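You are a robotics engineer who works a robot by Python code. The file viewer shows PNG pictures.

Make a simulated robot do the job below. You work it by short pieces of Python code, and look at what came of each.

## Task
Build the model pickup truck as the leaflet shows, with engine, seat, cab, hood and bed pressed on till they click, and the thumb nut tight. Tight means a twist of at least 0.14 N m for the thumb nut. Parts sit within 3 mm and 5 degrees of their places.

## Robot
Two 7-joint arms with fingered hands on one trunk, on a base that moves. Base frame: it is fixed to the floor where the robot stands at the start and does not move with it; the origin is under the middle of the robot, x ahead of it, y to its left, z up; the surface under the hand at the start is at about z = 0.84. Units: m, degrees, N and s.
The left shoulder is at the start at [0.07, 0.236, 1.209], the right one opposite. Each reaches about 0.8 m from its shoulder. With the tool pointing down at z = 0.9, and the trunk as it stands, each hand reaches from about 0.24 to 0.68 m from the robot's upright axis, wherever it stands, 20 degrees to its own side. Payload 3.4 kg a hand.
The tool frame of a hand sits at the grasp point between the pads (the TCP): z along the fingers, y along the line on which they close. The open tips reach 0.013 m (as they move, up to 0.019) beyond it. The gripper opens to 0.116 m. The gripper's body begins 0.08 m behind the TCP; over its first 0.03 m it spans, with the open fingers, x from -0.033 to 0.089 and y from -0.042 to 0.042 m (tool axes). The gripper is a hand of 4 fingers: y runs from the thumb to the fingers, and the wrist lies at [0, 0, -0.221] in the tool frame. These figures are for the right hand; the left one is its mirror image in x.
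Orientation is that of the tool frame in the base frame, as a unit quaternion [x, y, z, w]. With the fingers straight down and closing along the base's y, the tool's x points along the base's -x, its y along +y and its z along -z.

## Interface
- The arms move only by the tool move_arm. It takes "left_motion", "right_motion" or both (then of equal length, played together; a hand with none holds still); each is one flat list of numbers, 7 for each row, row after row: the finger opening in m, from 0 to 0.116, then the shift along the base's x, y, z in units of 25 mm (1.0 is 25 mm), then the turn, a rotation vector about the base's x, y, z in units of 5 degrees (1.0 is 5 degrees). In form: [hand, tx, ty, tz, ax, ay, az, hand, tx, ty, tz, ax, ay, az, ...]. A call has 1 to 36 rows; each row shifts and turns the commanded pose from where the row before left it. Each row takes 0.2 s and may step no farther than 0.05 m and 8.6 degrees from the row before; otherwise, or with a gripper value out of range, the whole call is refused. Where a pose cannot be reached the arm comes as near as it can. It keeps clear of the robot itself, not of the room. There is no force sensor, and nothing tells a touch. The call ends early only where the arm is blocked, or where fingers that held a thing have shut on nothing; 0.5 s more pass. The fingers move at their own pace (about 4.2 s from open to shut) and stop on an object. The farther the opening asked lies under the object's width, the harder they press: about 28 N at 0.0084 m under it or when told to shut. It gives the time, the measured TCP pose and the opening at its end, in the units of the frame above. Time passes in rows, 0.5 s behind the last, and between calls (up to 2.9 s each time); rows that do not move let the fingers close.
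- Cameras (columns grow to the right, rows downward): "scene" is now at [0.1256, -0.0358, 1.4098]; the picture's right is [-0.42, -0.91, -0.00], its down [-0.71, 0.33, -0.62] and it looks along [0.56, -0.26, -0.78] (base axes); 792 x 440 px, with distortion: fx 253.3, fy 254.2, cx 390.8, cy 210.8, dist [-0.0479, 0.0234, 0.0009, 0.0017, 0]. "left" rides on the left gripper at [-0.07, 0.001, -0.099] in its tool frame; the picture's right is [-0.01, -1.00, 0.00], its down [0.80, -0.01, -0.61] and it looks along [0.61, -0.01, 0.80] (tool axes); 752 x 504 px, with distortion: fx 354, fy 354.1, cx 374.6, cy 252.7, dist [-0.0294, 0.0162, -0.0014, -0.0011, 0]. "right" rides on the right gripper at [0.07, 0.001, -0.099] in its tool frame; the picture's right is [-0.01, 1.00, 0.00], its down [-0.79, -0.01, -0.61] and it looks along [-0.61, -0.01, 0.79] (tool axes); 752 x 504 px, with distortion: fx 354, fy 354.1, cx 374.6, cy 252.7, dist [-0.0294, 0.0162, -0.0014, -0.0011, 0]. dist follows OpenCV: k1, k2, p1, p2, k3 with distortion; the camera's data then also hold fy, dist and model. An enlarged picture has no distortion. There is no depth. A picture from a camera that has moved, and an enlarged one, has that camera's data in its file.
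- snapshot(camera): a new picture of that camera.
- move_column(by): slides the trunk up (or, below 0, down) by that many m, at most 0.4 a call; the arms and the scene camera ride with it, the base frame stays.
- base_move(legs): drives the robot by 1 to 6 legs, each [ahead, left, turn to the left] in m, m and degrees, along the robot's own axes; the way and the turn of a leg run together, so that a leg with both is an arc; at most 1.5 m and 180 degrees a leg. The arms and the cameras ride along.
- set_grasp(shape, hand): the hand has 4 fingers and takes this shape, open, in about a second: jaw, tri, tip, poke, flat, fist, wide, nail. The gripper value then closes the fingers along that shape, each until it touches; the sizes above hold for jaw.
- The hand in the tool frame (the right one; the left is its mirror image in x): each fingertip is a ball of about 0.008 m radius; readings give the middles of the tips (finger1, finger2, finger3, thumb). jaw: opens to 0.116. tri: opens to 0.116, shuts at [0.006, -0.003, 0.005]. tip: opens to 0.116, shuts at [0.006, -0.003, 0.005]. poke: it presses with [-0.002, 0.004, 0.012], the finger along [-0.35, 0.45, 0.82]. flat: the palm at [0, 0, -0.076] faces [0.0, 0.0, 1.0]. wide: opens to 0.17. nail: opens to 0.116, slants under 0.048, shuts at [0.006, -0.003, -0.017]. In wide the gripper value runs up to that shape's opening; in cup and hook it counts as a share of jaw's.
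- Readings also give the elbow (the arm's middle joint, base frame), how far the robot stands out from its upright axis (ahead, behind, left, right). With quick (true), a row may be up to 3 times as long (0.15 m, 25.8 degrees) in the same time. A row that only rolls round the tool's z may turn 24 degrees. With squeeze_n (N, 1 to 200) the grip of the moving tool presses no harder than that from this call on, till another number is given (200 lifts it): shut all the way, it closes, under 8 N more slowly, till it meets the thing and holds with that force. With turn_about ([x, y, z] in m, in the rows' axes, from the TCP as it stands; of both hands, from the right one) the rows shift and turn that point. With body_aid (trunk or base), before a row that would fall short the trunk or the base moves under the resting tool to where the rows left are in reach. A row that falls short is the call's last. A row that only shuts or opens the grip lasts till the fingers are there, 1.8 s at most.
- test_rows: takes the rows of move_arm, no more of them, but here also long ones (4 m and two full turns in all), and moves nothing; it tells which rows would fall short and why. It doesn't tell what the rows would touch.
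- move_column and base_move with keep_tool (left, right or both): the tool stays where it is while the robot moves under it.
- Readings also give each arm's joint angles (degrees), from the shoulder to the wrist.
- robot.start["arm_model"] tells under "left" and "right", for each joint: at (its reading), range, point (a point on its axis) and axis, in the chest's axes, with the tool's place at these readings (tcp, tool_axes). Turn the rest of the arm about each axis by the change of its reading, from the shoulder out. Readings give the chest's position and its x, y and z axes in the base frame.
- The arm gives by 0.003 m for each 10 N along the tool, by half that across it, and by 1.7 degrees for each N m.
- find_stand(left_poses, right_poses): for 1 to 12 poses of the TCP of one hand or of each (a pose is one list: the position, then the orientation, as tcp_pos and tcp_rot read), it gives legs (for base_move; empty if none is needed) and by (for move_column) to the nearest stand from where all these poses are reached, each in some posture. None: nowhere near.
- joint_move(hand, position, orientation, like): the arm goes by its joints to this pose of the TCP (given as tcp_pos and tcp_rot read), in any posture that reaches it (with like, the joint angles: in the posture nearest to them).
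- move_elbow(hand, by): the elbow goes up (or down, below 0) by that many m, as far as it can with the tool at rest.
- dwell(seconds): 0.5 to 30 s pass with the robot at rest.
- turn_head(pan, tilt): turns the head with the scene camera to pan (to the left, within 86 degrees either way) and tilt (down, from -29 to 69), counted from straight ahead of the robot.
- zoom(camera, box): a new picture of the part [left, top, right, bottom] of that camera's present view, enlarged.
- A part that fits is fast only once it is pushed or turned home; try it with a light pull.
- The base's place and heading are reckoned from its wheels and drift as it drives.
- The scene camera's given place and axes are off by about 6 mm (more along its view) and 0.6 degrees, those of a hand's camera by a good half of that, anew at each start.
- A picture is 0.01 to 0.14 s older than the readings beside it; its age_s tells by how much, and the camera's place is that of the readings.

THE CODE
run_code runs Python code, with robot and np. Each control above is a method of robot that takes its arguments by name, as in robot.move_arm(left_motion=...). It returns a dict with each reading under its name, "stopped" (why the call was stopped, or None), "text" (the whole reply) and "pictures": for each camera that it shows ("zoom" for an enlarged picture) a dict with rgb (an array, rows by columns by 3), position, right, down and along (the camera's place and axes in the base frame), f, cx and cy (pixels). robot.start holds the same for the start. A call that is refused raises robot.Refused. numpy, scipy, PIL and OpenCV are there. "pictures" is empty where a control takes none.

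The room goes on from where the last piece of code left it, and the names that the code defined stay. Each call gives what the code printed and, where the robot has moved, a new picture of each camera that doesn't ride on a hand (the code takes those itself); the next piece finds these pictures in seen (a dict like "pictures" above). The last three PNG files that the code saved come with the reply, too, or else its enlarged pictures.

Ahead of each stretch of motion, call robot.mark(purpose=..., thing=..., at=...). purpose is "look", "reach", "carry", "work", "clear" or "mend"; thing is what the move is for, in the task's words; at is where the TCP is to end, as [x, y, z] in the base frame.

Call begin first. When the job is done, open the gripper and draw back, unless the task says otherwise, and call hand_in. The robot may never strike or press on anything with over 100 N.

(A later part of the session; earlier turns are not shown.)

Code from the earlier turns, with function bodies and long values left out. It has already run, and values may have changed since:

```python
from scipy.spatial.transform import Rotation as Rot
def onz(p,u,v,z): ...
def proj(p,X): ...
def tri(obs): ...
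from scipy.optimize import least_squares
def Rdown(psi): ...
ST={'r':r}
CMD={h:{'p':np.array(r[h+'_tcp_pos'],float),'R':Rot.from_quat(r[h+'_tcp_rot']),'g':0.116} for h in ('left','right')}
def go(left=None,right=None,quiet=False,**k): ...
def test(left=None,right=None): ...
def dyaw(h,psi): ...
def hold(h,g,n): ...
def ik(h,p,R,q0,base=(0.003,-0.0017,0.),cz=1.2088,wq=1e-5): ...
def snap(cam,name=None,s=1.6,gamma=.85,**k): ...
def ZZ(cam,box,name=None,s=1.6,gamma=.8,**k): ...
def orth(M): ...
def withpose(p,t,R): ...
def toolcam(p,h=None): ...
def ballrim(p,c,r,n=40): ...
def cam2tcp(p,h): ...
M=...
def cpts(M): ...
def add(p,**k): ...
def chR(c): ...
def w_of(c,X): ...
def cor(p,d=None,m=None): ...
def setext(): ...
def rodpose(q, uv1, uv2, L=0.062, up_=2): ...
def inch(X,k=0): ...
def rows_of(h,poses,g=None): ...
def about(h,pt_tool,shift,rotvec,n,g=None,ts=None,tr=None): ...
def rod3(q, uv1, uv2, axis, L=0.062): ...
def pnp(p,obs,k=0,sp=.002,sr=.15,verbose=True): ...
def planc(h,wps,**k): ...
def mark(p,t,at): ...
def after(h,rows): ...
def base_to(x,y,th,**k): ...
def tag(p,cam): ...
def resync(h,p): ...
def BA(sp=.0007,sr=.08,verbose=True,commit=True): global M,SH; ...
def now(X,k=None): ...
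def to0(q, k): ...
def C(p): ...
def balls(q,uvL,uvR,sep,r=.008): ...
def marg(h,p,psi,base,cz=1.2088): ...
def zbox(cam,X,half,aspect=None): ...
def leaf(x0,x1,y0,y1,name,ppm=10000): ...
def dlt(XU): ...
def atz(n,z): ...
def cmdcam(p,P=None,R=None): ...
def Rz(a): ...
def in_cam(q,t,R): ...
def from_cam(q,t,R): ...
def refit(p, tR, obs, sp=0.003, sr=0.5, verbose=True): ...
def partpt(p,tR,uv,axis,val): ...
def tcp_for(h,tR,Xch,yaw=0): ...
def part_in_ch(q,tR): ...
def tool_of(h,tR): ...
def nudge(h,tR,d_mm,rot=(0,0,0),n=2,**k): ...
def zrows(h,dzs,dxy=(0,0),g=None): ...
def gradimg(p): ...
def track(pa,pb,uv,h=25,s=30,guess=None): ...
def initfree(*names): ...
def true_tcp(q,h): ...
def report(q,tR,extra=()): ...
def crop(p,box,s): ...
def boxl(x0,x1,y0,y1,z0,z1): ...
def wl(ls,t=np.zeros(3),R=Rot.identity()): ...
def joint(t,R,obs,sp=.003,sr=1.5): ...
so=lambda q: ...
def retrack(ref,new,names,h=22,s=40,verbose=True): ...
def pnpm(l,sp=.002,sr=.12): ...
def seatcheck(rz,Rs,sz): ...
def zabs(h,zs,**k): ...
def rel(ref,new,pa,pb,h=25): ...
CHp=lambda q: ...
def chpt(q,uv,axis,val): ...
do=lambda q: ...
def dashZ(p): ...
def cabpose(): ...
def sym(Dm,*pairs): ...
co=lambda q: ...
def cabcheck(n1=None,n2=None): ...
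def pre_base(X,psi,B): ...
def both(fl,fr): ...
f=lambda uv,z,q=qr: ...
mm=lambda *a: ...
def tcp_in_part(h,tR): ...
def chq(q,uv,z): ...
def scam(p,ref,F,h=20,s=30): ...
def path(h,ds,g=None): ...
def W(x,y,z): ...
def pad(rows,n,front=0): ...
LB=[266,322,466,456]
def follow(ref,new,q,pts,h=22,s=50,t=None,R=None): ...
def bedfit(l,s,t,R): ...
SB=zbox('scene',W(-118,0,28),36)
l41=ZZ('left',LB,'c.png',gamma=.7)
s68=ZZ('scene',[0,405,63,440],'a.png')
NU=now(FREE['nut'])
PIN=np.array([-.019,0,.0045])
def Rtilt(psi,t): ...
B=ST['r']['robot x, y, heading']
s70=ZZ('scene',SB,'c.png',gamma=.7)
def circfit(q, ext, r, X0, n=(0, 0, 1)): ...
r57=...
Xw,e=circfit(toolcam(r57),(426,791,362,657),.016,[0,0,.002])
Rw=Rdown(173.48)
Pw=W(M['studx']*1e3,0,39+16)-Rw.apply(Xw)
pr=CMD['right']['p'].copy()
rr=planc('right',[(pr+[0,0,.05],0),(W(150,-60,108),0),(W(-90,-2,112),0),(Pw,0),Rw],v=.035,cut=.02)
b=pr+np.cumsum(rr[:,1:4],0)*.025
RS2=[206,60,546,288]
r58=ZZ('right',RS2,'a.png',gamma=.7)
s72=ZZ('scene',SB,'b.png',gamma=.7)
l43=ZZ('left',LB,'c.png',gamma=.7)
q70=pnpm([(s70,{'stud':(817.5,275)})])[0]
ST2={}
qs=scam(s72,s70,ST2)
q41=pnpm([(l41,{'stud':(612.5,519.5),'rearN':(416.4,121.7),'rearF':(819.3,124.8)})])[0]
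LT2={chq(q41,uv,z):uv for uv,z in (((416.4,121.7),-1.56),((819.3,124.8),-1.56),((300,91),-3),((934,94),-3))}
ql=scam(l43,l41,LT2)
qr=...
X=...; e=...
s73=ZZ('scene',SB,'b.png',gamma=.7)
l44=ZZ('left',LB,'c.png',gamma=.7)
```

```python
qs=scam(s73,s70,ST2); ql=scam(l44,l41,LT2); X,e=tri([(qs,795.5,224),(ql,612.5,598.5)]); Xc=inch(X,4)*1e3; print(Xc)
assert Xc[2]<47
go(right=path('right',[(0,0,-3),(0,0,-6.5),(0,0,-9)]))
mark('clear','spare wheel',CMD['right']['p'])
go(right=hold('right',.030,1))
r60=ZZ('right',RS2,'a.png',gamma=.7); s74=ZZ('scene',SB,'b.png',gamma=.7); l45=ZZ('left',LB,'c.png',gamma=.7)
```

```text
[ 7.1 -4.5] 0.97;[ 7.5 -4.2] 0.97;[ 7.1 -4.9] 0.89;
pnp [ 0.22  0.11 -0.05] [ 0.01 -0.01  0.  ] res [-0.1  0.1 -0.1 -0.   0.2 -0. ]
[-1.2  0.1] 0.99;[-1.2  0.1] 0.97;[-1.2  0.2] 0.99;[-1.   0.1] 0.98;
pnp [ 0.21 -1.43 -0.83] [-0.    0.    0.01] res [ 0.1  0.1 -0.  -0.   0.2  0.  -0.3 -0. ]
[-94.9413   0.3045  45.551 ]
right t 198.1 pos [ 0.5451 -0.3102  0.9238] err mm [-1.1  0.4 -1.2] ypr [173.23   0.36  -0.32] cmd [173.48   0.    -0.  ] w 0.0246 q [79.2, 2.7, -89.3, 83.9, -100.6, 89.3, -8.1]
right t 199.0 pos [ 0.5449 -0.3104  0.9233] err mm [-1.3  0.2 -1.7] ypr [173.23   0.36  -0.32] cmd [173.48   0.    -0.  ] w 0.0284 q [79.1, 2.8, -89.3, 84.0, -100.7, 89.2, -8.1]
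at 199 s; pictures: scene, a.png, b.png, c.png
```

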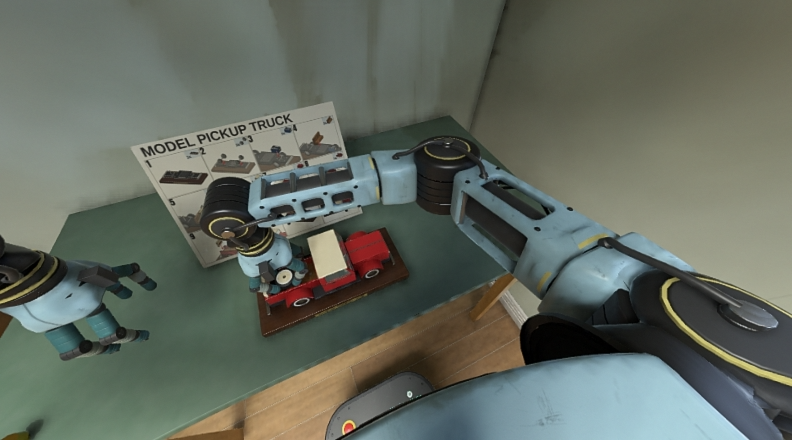

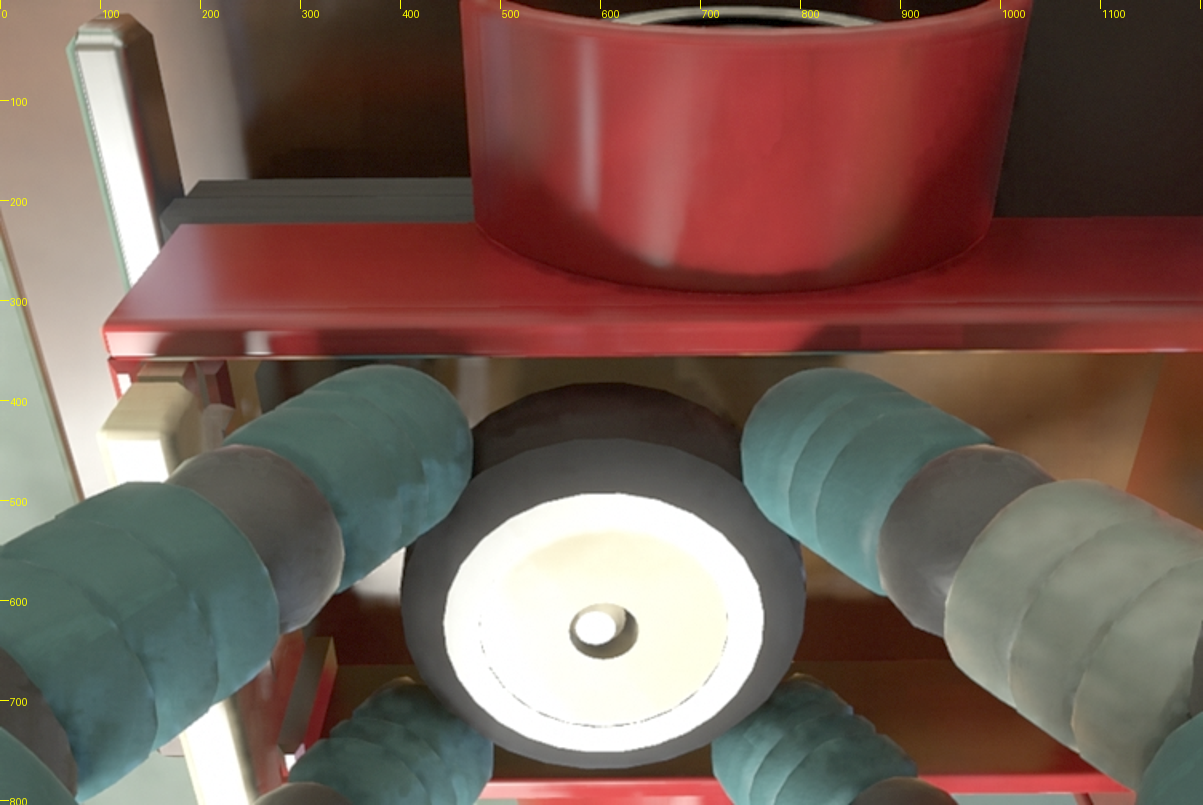

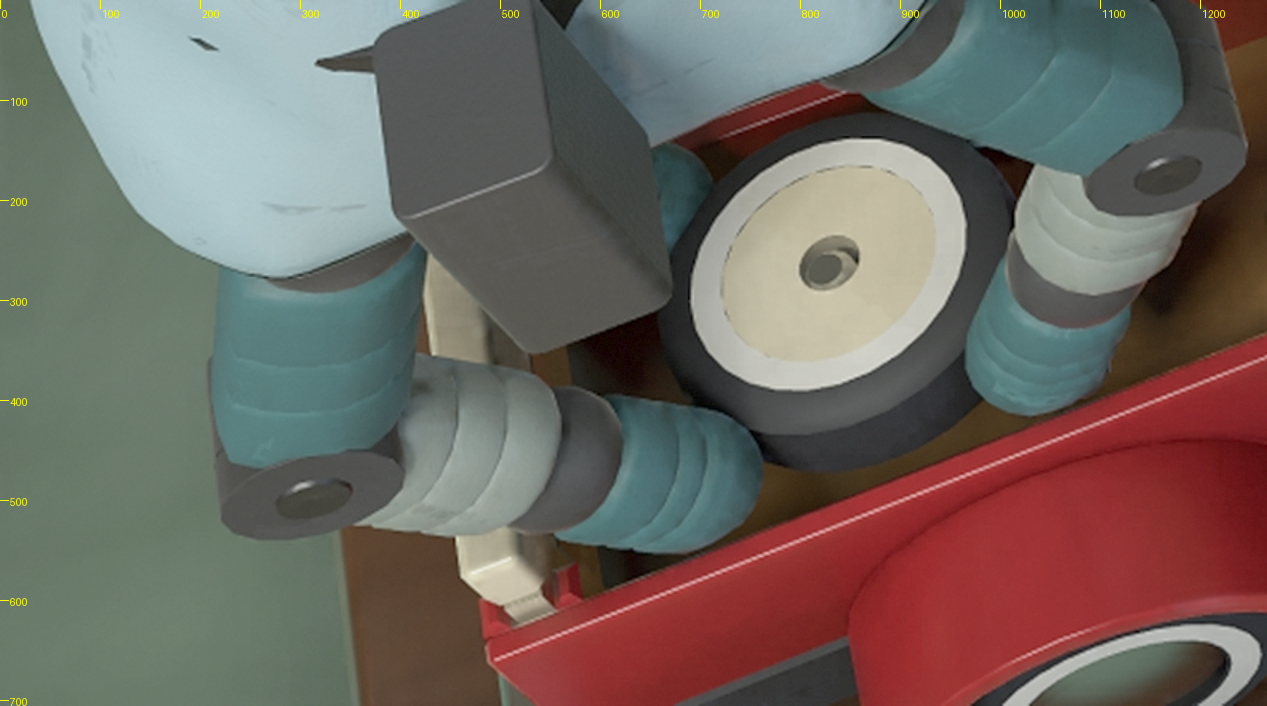

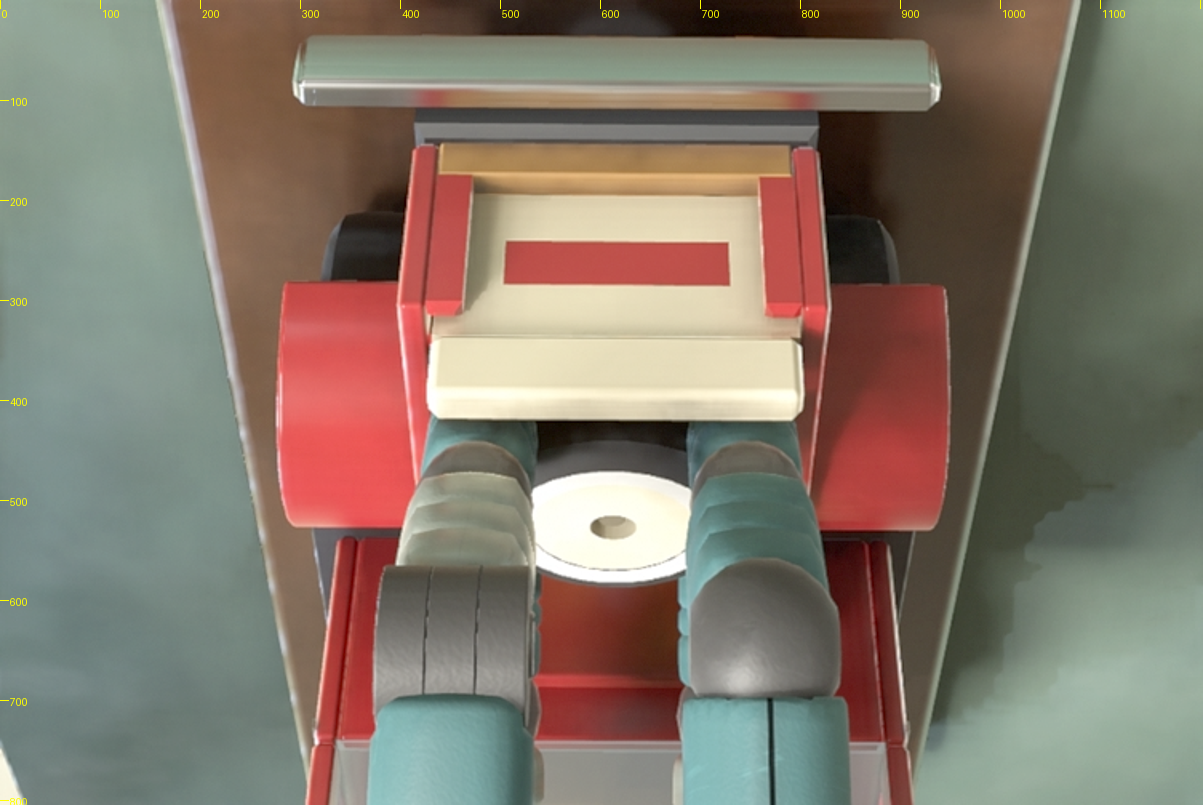

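```python
print(ST['r']['right_fingertips']); s75=ZZ('scene',SB,'b.png',gamma=.7); print(track(s74,s75,(829,263)))
```

```text
[[0.0185, 0.0201, 0.0042], [-0.0191, 0.0203, 0.0043], [-0.0185, -0.0207, 0.0045], [0.0188, -0.0204, 0.0039]]
(array([829.0049, 263.0003]), 0.9979269504547119)
at 199 s; pictures: b.png
```

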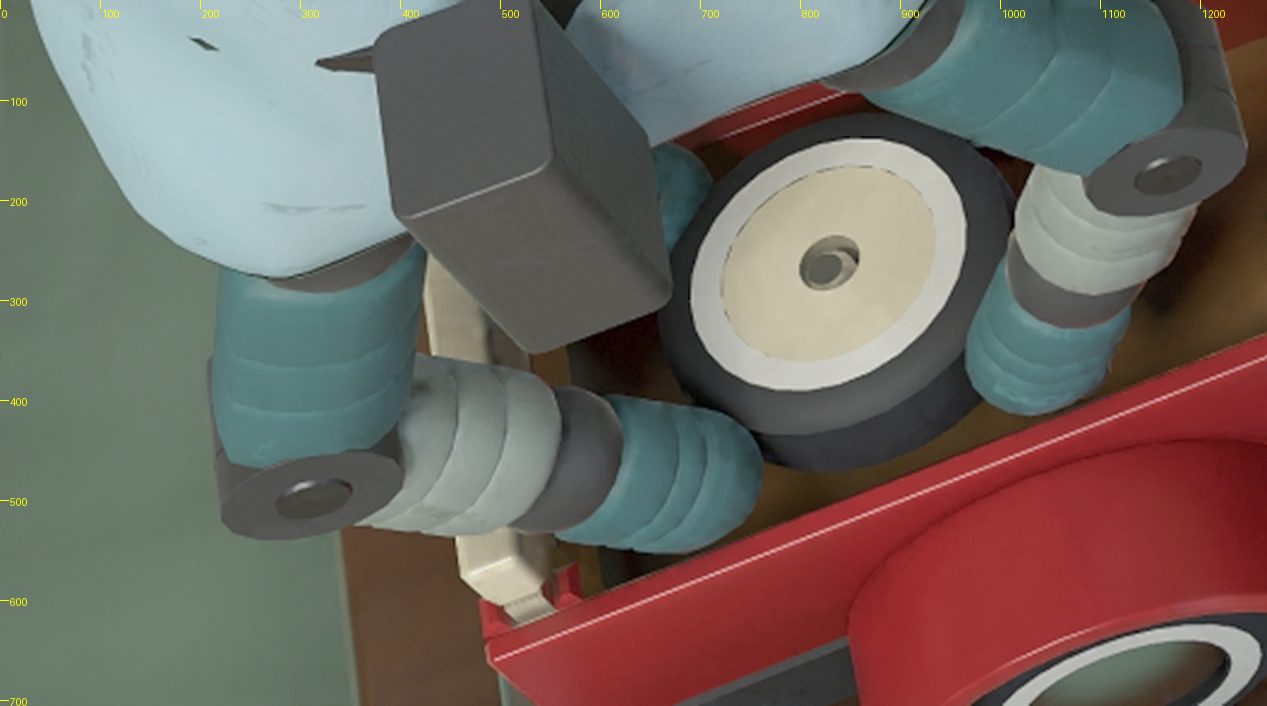

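```python
go(right=hold('right',.0345,1))
r61=ZZ('right',RS2,'a.png',gamma=.7); s76=ZZ('scene',SB,'b.png',gamma=.7); l46=ZZ('left',LB,'c.png',gamma=.7); print(ST['r']['right_fingertips'])
```

```text
right t 200.0 pos [ 0.5448 -0.3125  0.9238] err mm [-1.4 -1.9 -1.2] ypr [173.23   0.36  -0.21] cmd [173.48   0.    -0.  ] w 0.0334 q [79.1, 2.8, -89.3, 84.0, -100.7, 89.2, -8.0]
[[0.019, 0.0247, 0.0045], [-0.019, 0.0243, 0.004], [-0.0193, -0.0251, 0.0054], [0.0197, -0.0252, 0.0053]]
at 200 s; pictures: scene, a.png, b.png, c.png
```

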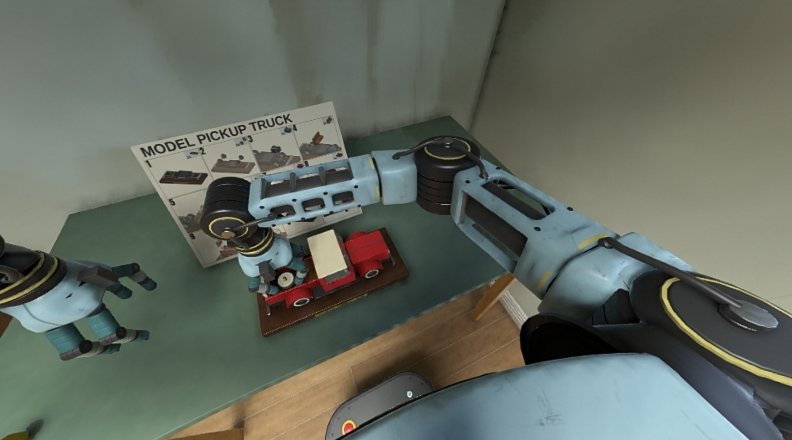

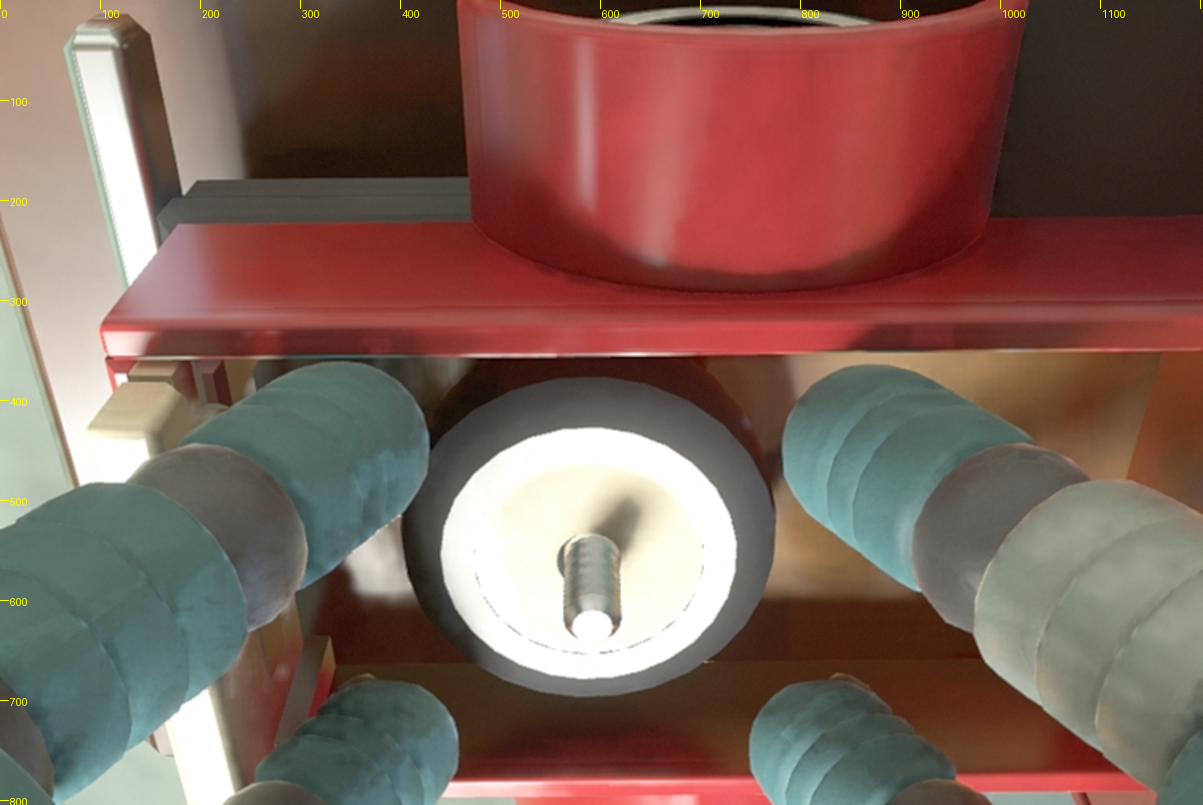

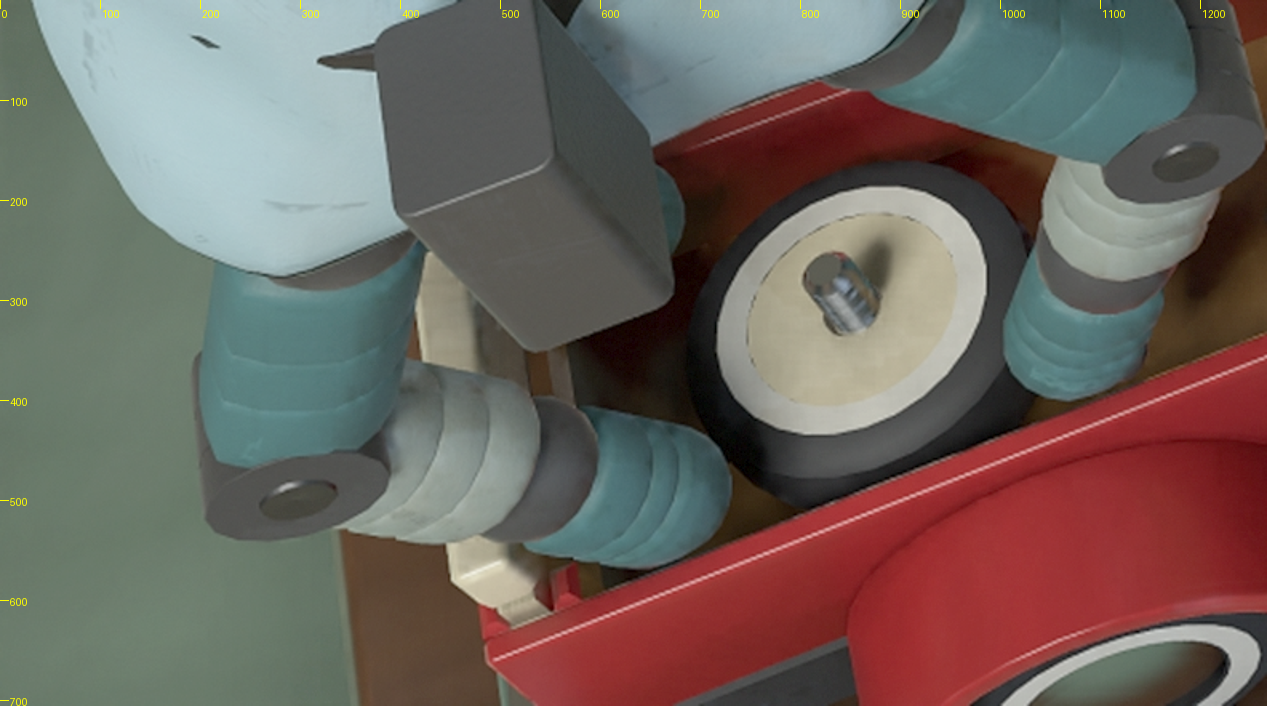

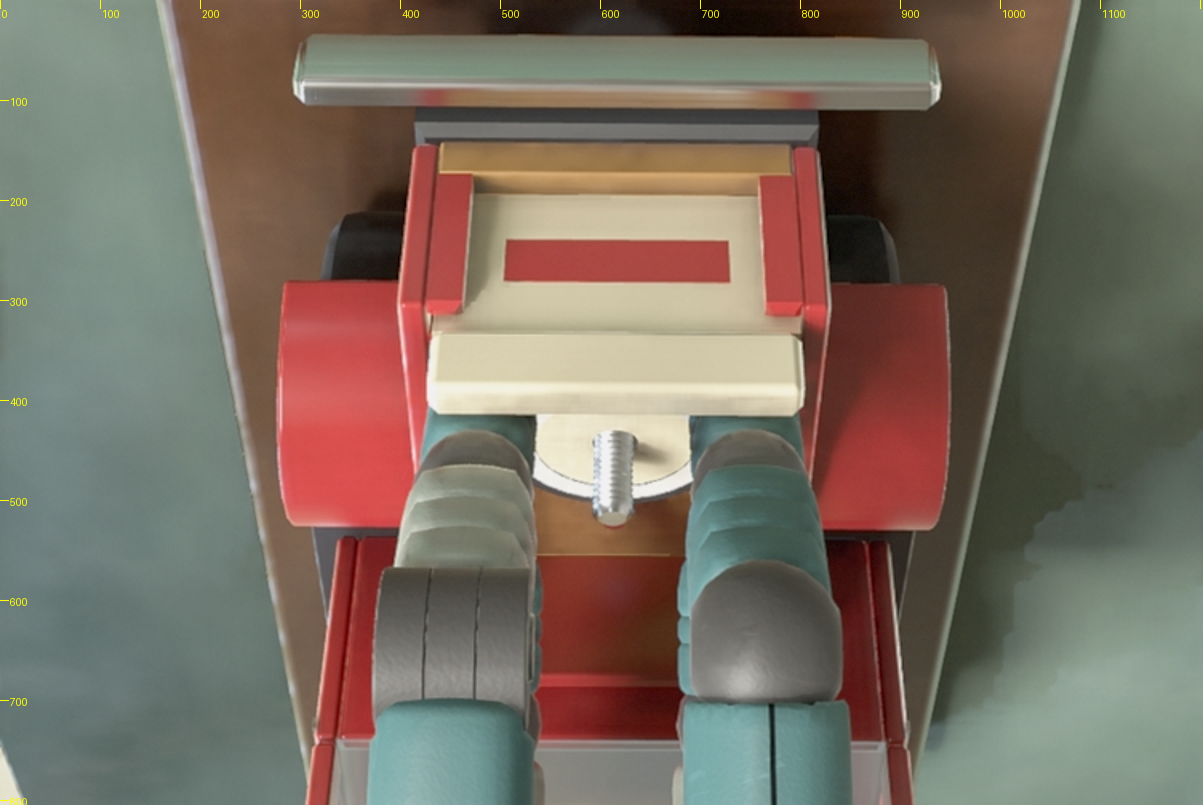

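```python
qs=scam(s76,s70,ST2); ql=scam(l46,l41,LT2); X,e=tri([(qs,851.5,310),(ql,614,443)]); print('spare top',inch(X,4)*1e3,inch(circfit(qs,(717,987,185,435),.016,X)[0],4)*1e3)
q=cor(s68); c=onz(q,290,664,NU[2]); V=np.array([onz(q,*uv,NU[2])-c for uv in ((478,580),(479,509),(430,479),(341,498),(241,563),(153,656))])
print(c,np.linalg.norm(V,axis=1)*1e3,np.degrees(np.arctan2(V[:,1],V[:,0]))%30)
TL=21
def pose_at(X,psi,t=None):
    R=Rtilt(psi,TL if t is None else t); return np.array(X)-R.apply(PIN),R
poses=[pose_at(NU+[0,0,.04],115),pose_at(NU+[0,0,-.005],115),pose_at(NU+[0,-.1,.12],125)]+[pose_at(W(-95.4,0,40),p) for p in (150,160,165,170,175,150,120,90,60,30,0,-30,-60,-90,-120,-140,-150,-160,-170,-180)]
test(rows_of('left',poses))
q0=[80,40,-85,90,-95,88,160]
for psi in range(170,-180,-30):
    q0,e=ik('left',*pose_at(W(-95.4,0,39),psi),q0,base=B,cz=1.2088); print(psi,np.round(q0),round(e,4))
```

```text
[ 5.9 -4.4] 0.97;[ 6.6 -4.3] 0.97;[-3.8 -0.9] 0.69;
pnp [ 1.12 -0.99 -1.82] [ 0.19  0.02 -0.08] res [-3.8  1.8 -2.3  0.7  5.8 -2.4]
[-0.8 -0.8] 0.98;[-0.7 -0.9] 0.95;[-0.9 -0.8] 0.98;[-0.4 -1.1] 0.97;
pnp [ 0.24 -1.44 -0.88] [-0.   -0.    0.01] res [ 0.1 -0.   0.  -0.1  0.2  0.1 -0.3  0.1]
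spare top [-95.4848   0.0002  21.9351] [-95.1452  -0.2166  22.6723]
[0.5324 0.1423 0.8603] [13.075  13.0446 12.8038 12.7313 12.6638 12.7225] [25.2669 23.974  23.6836 25.621  26.2979 26.8539]
left hand would fall short: row 4, 5, 6, 7, 8, 9, 10, 11, 12, 13, 14, 15, 16, 17, 18, 19, 20, 21, 22, 23 (row 4: the arm would meet the other arm; short by 0.033 m and 2.0 degrees; the last pose is in reach with the trunk moved by -0.3 m; with body_aid the robot looks for a place from which the rows are in reach)
left fingertips at the last pose, as now bent (base frame): [[0.546, -0.354, 0.929], [0.581, -0.354, 0.942], [0.582, -0.266, 0.942], [0.546, -0.266, 0.929]]
170 [  79.   38.  -92.  122. -123.   84.  172.] 0.0
140 [  80.   44.  -92.  123. -117.   72.  138.] 0.0
110 [  79.   46.  -91.  119. -104.   66.  100.] 0.0
80 [ 78.  45. -88. 112. -91.  69.  61.] 0.0
50 [ 77.  39. -86. 103. -82.  78.  27.] 0.0
20 [ 78.  33. -87.  95. -79.  89.  -2.] 0.0
-10 [ 80.  26. -89.  90. -81.  97. -29.] 0.0
-40 [ 83.  22. -92.  89. -85. 102. -55.] 0.0
-70 [ 85.  20. -96.  93. -91. 104. -80.] 0.0
-100 [  88.   20. -100.  100.  -98.  101. -104.] 0.0
-130 [  91.   23. -103.  109. -106.   95. -128.] 0.0
-160 [  94.   28. -106.  117. -112.   85. -153.] 0.0
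at 200 s; pictures: scene
```

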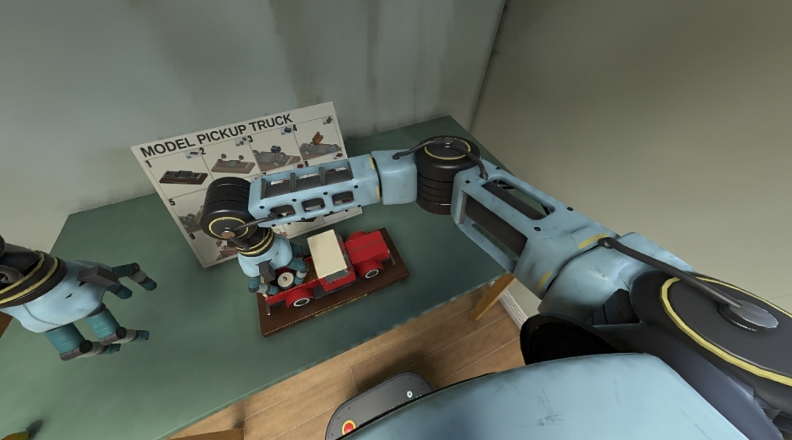

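```python
NU=np.array([.5326,.1425,.8603]); pr=CMD['right']['p'].copy(); pl=CMD['left']['p'].copy(); psn=100.3
Pn,Rn=pose_at(NU+[0,0,-.0045],psn)
VR=np.array([.418,-.545,1.055])
rl,rr=both(lambda n:planc('left',[(Pn+[0,-.01,.09],dyaw('left',psn)),(Pn+[0,0,.033],dyaw('left',psn)),Rn],n=n,v=.03,g=.042),
           lambda n:planc('right',[(pr+[0,-.004,.05],0),(W(-40,-40,135),-35),(VR,dyaw('right',65)),Rdown(65)],n=n,v=.035,w=8.2,g=.07,gfrac=(.2,1),cut=.02))
test(rl,rr); print(len(rr)); b=pr+np.cumsum(rr[:,1:4],0)*.025; print(np.c_[(inch(b,4)*1e3).round(0),np.cumsum(rr[:,6]*5).round(0),rr[:,0]][:8])
```

```text
every row is in reach
left fingertips at the last pose, as now bent (base frame): [[0.49, 0.135, 0.891], [0.496, 0.1, 0.903], [0.582, 0.115, 0.903], [0.576, 0.15, 0.891]]
right fingertips at the last pose, as now bent (base frame): [[0.386, -0.552, 1.051], [0.403, -0.518, 1.051], [0.447, -0.539, 1.05], [0.431, -0.573, 1.049]]
17
[[-94.       1.      49.       0.       0.0345]
 [-91.      -0.      72.      -1.       0.0345]
 [-79.      -8.      96.      -8.       0.0345]
 [-68.     -17.     109.     -16.       0.07  ]
 [-57.     -26.     119.     -23.       0.07  ]
 [-43.     -35.     128.     -31.       0.07  ]
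 [-27.     -42.     135.     -39.       0.07  ]
 [ -9.     -49.     140.     -46.       0.07  ]]
at 200 s; pictures: scene
```

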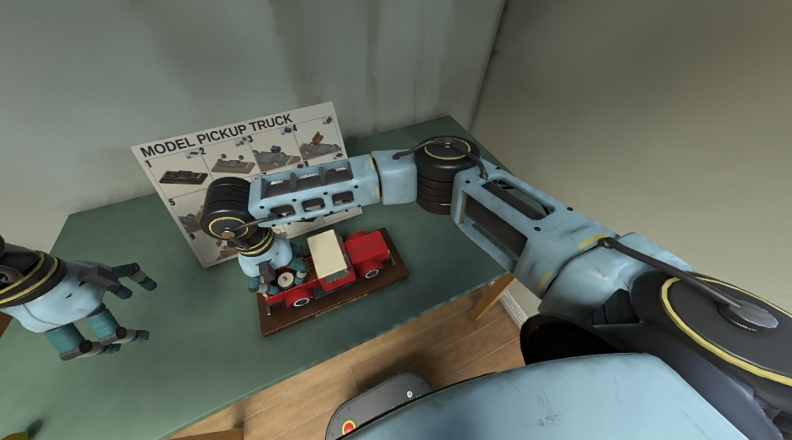

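```python
mark('reach','thumb nut',Pn)
go(left=rl,right=rr)
L12=snap('left','a.png'); R21=snap('right','b.png'); s77=ZZ('scene',SB,'c.png',gamma=.7)
poses=[pose_at(NU+[0,-.1,.12],125)]+[pose_at(W(-95.4,0,40),p) for p in (150,160,165,150,120,90,60,30,0,-30,-60,-90,-120,-140,-150,-160,-170,-180)]
test(rows_of('left',poses))
```

```text
left t 204.0 pos [0.5343 0.1272 0.9015] err mm [-1.2  0.6  1.7] ypr [ 99.3   -3.71 -20.96] cmd [ 99.63  -3.67 -20.69] w 0.0417 q [66.8, 98.3, -87.9, 89.3, -63.4, 68.2, -2.0]
right t 204.0 pos [ 0.4158 -0.5457  1.0544] err mm [-2.2 -0.7 -0.6] ypr [65.35 -0.13  0.22] cmd [65.  0. -0.] w 0.0703 q [88.0, 60.2, -72.3, 139.1, -78.6, 100.9, 98.6]
every row is in reach
left fingertips at the last pose, as now bent (base frame): [[0.546, -0.339, 0.928], [0.582, -0.339, 0.941], [0.582, -0.281, 0.941], [0.546, -0.281, 0.928]]
at 204 s; pictures: scene, a.png, b.png, c.png
```

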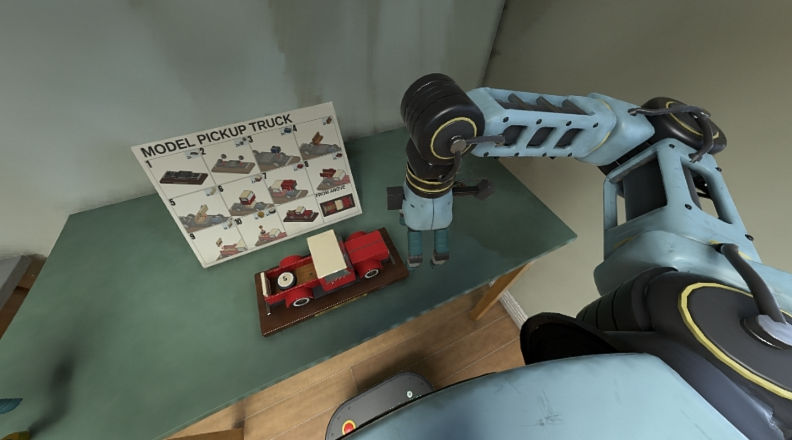

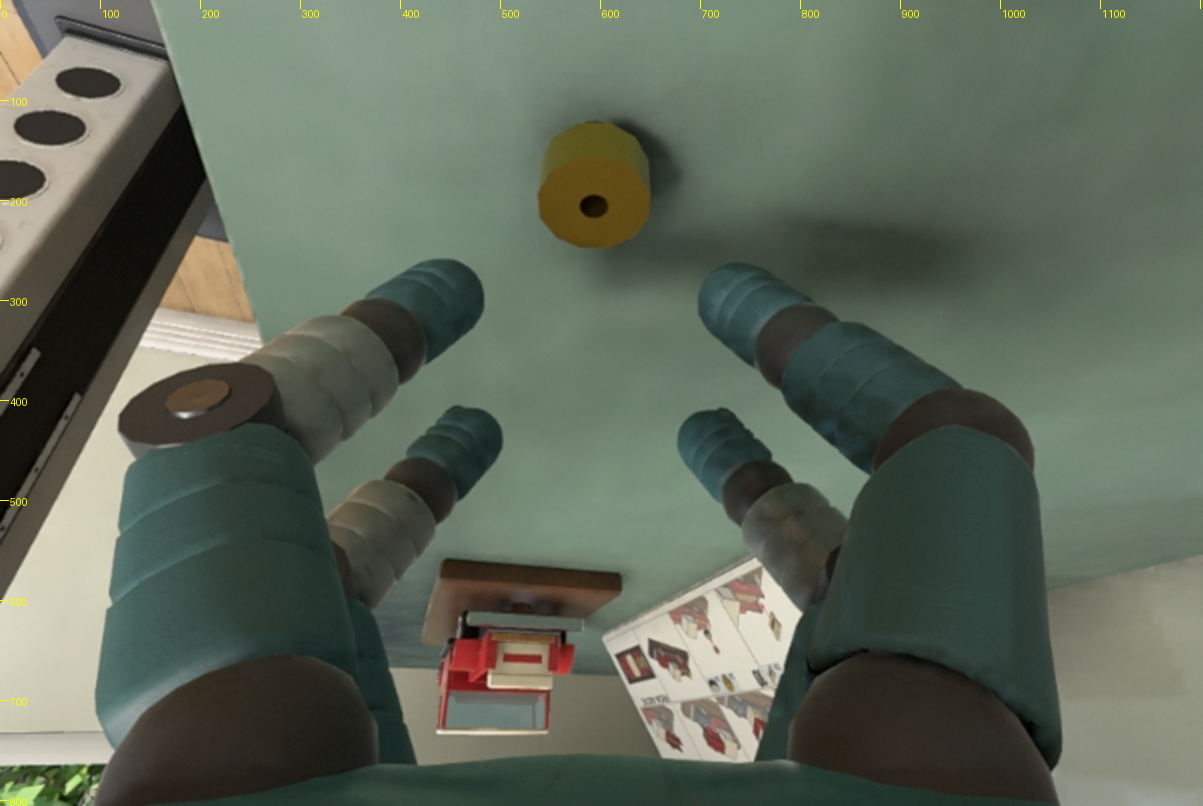

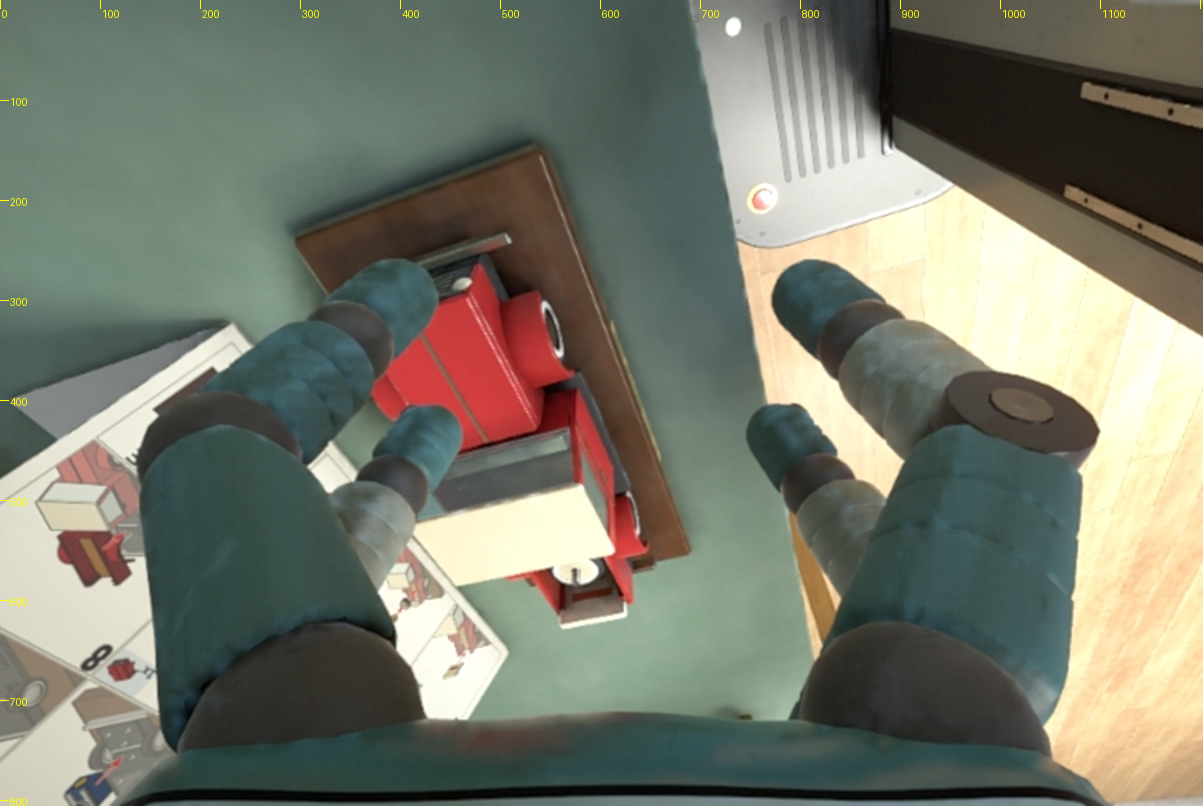

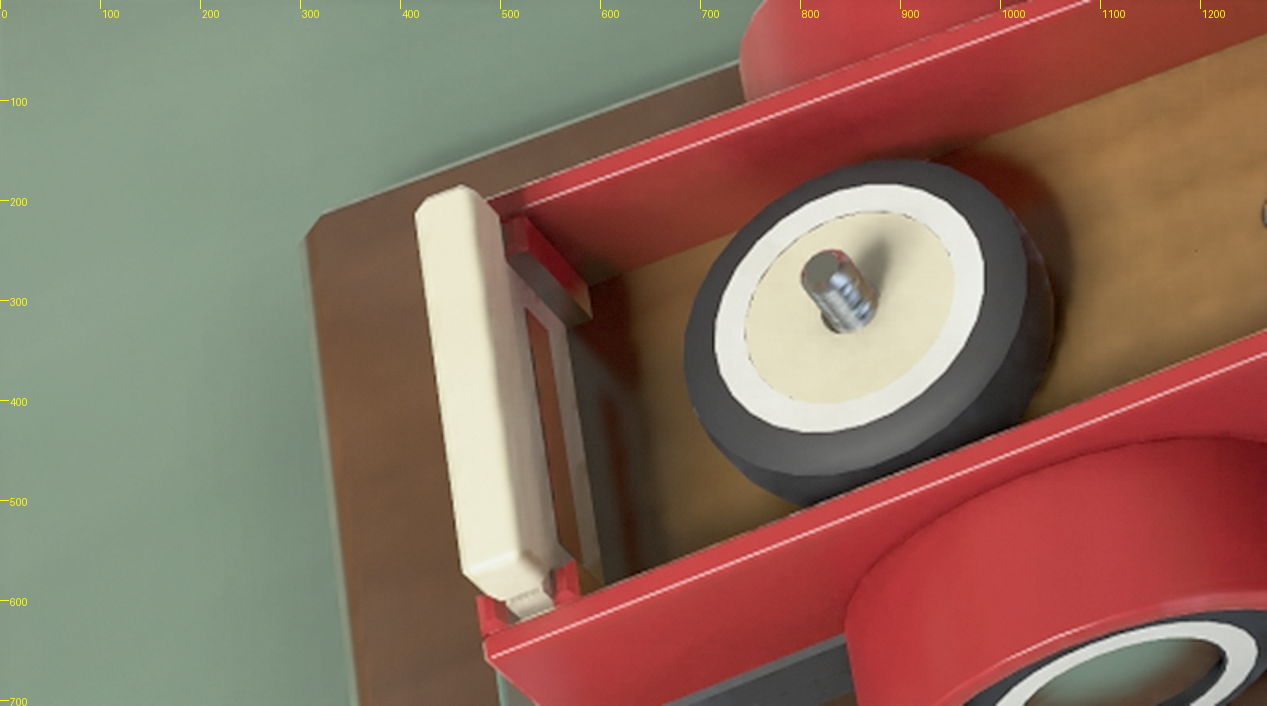

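```python
l47=ZZ('left',[291,62,451,169],'a.png',gamma=.7); s78=ZZ('scene',[0,380,108,440],'b.png'); RN=[297,322,423,406]; r62=ZZ('right',RN,'c.png',gamma=.9)
```

```text
at 204 s; pictures: a.png, b.png, c.png
```

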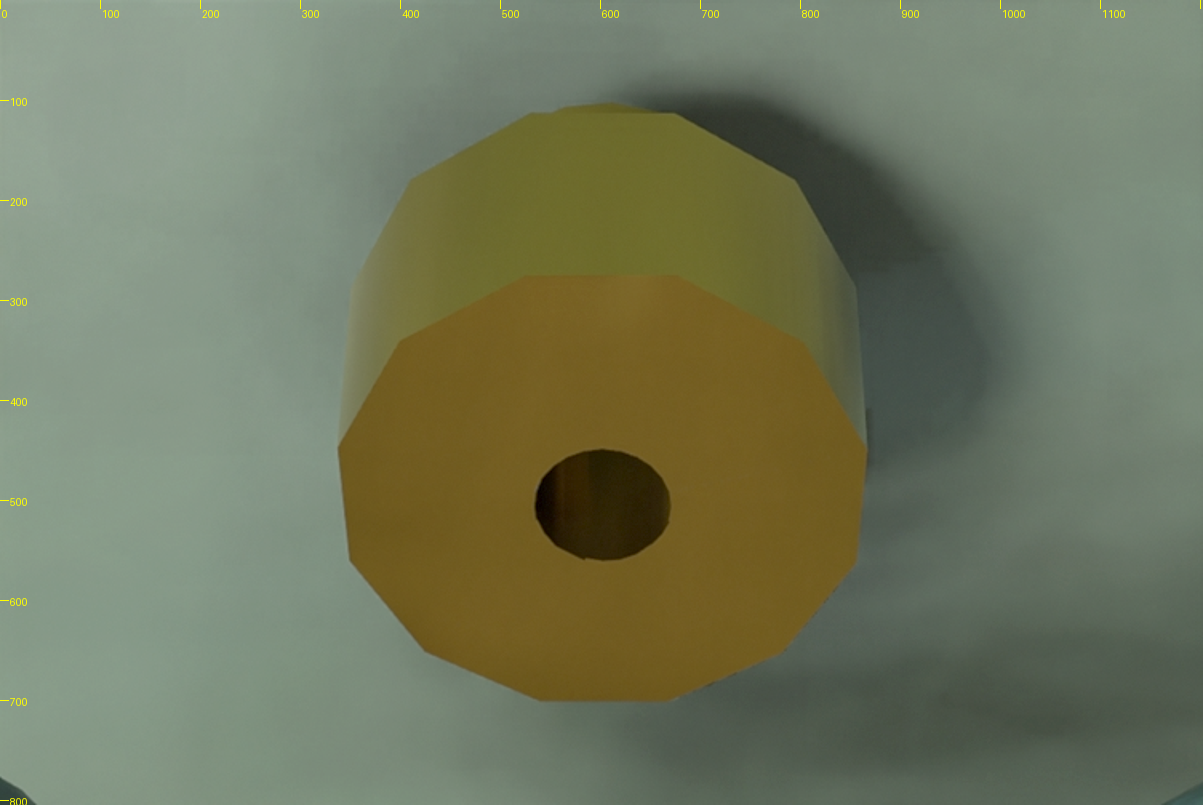

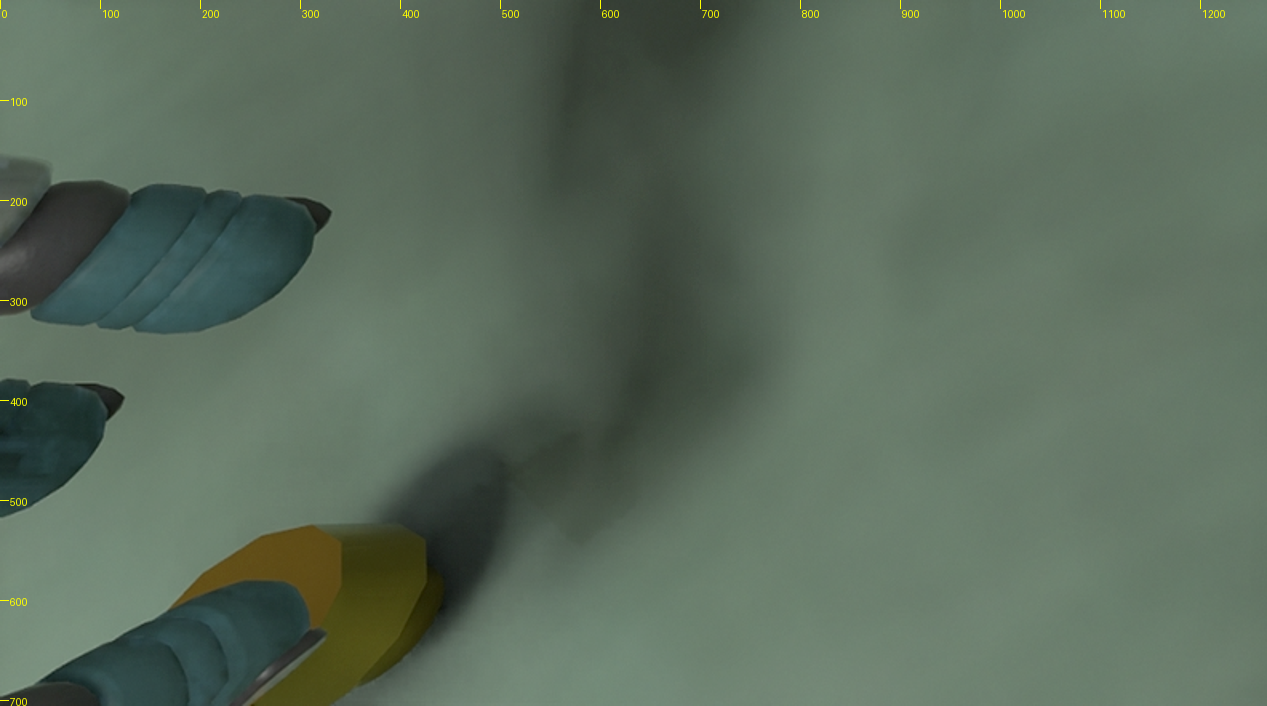

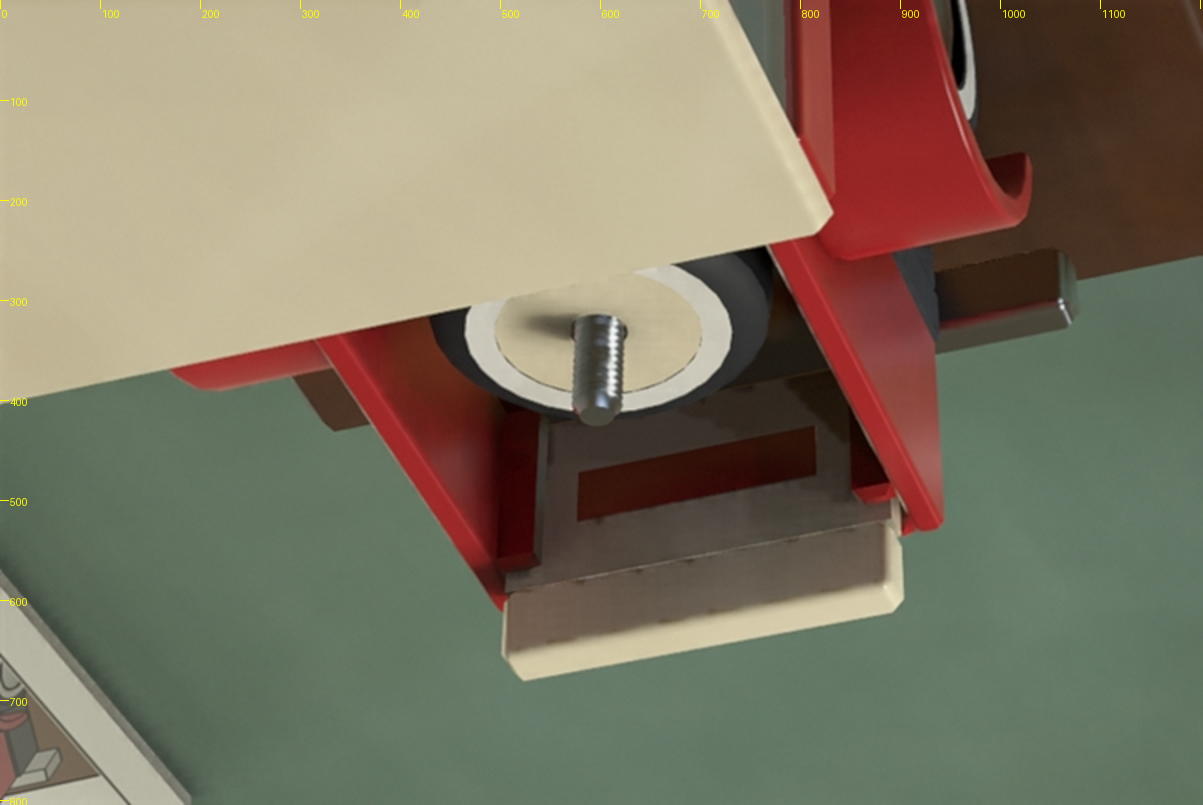

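```python
RNUT=.013
def nv(a,z=0,r=None):
    r=r or RNUT; return np.array([r*np.cos(np.radians(a)),r*np.sin(np.radians(a)),z])
def nutfit(obs,X0,yaw0,hh=None,stilt=3.):
    # obs: (q,angle,level(0 top,1 head bottom),uv); origin at top centre, world frame
    def g(x): return x[:3],Rot.from_rotvec([x[3],x[4],0])*Rz(np.degrees(x[5]))
    def f(x):
        t,R=g(x); h=hh or x[6]
        return np.r_[np.ravel([proj(q,t+R.apply(nv(a,-h*l) if a is not None else [0,0,0]))[0]-uv for q,a,l,uv in obs]),x[3:5]/np.radians(stilt),(x[6]-.012)/.01,(x[:3]-X0)/.01,x[5]-np.radians(yaw0)]
    s=least_squares(f,np.r_[X0,0,0,np.radians(yaw0),.012],x_scale=1e-3); t,R=g(s.x)
    print('nut',t.round(5),'ch',(inch(t,4)*1e3).round(2),'tilt(rx,ry)',np.degrees(s.x[3:5]).round(2),'yaw',np.degrees(s.x[5]).round(2),'hh',(s.x[6]*1e3).round(2),'rms',s.fun[:-7].std().round(2)); return t,R
top=[(526,275),(677,275),(803,342),(868,450),(858,561),(783,651),(667,701),(541,701),(424,651),(349,560),(338,448),(400,341)]
bot={15:(532,113),-15:(675,113),-45:(795,180),-75:(856,288),45:(411,179)}
for q in (cor(l47),cmdcam(l47)):
    o=[(q,15-30*i,0,uv) for i,uv in enumerate(top)]+[(q,a,1,uv) for a,uv in bot.items()]
    tn,Rn_=nutfit(o,NU,psn)
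tR=in_cam(q,tn,Rz(psn)); print('hole',partpt(l47,tR,(535,505),2,0)*1e3,partpt(l47,tR,(671,505),2,0)*1e3,'boss',[partpt(l47,tR,(605,102),2,-z)*1e3 for z in(.02,.021,.022)])
print('pinch now',CMD['left']['p']+CMD['left']['R'].apply(PIN))
q=cor(s68); tR=in_cam(q,c,Rz(np.degrees(np.arctan2(*(q['position']-c)[[1,0]])))); print([partpt(s68,tR,(645,625),2,-z)*1e3 for z in(.02,.021,.022)])
```

```text
nut [0.5309 0.1435 0.8595] ch [-543.95  -66.24  -27.4 ] tilt(rx,ry) [0.3  0.24] yaw 100.62 hh 11.98 rms 0.66
nut [0.5333 0.1424 0.8593] ch [-543.2   -63.71  -27.62] tilt(rx,ry) [0.56 0.27] yaw 100.82 hh 11.98 rms 0.66
hole [0.0075 3.2934 0.    ] [ 0.1021 -3.2953  0.    ] boss [array([  8.1781,   0.0844, -20.    ]), array([  7.5591,   0.0884, -21.    ]), array([  6.94  ,   0.0925, -22.    ])]
pinch now [0.5326 0.1425 0.8888]
[array([  8.8784,   1.4234, -20.    ]), array([  7.8476,   1.4259, -21.    ]), array([  6.8168,   1.4284, -22.    ])]
at 204 s; pictures: none, as the robot has not moved
```

```python
TL=24; psn=100.7
Pn,Rn=pose_at(tn+[0,0,-.0043],psn); mark('reach','thumb nut',Pn)
rl=planc('left',[(Pn+[0,0,.014],0),(Pn,0),Rn],g=.033,v=.012,cut=.006)
go(left=rl)
LN=[249,100,489,261]; l48=ZZ('left',LN,'a.png',gamma=.7); s79=ZZ('scene',[0,380,108,440],'b.png'); print(ST['r']['left_fingertips'])
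```

```text
left t 205.4 pos [0.5363 0.1272 0.8699] err mm [0.1 0.  3. ] ypr [ 99.49  -4.17 -23.92] cmd [ 99.79  -4.33 -23.63] w 0.0328 q [64.1, 95.0, -91.4, 84.0, -57.6, 64.1, -8.0]
[[-0.0193, 0.0239, 0.0045], [0.019, 0.024, 0.0043], [0.0193, -0.024, 0.0043], [-0.0192, -0.0237, 0.0046]]
at 205 s; pictures: scene, a.png, b.png
```

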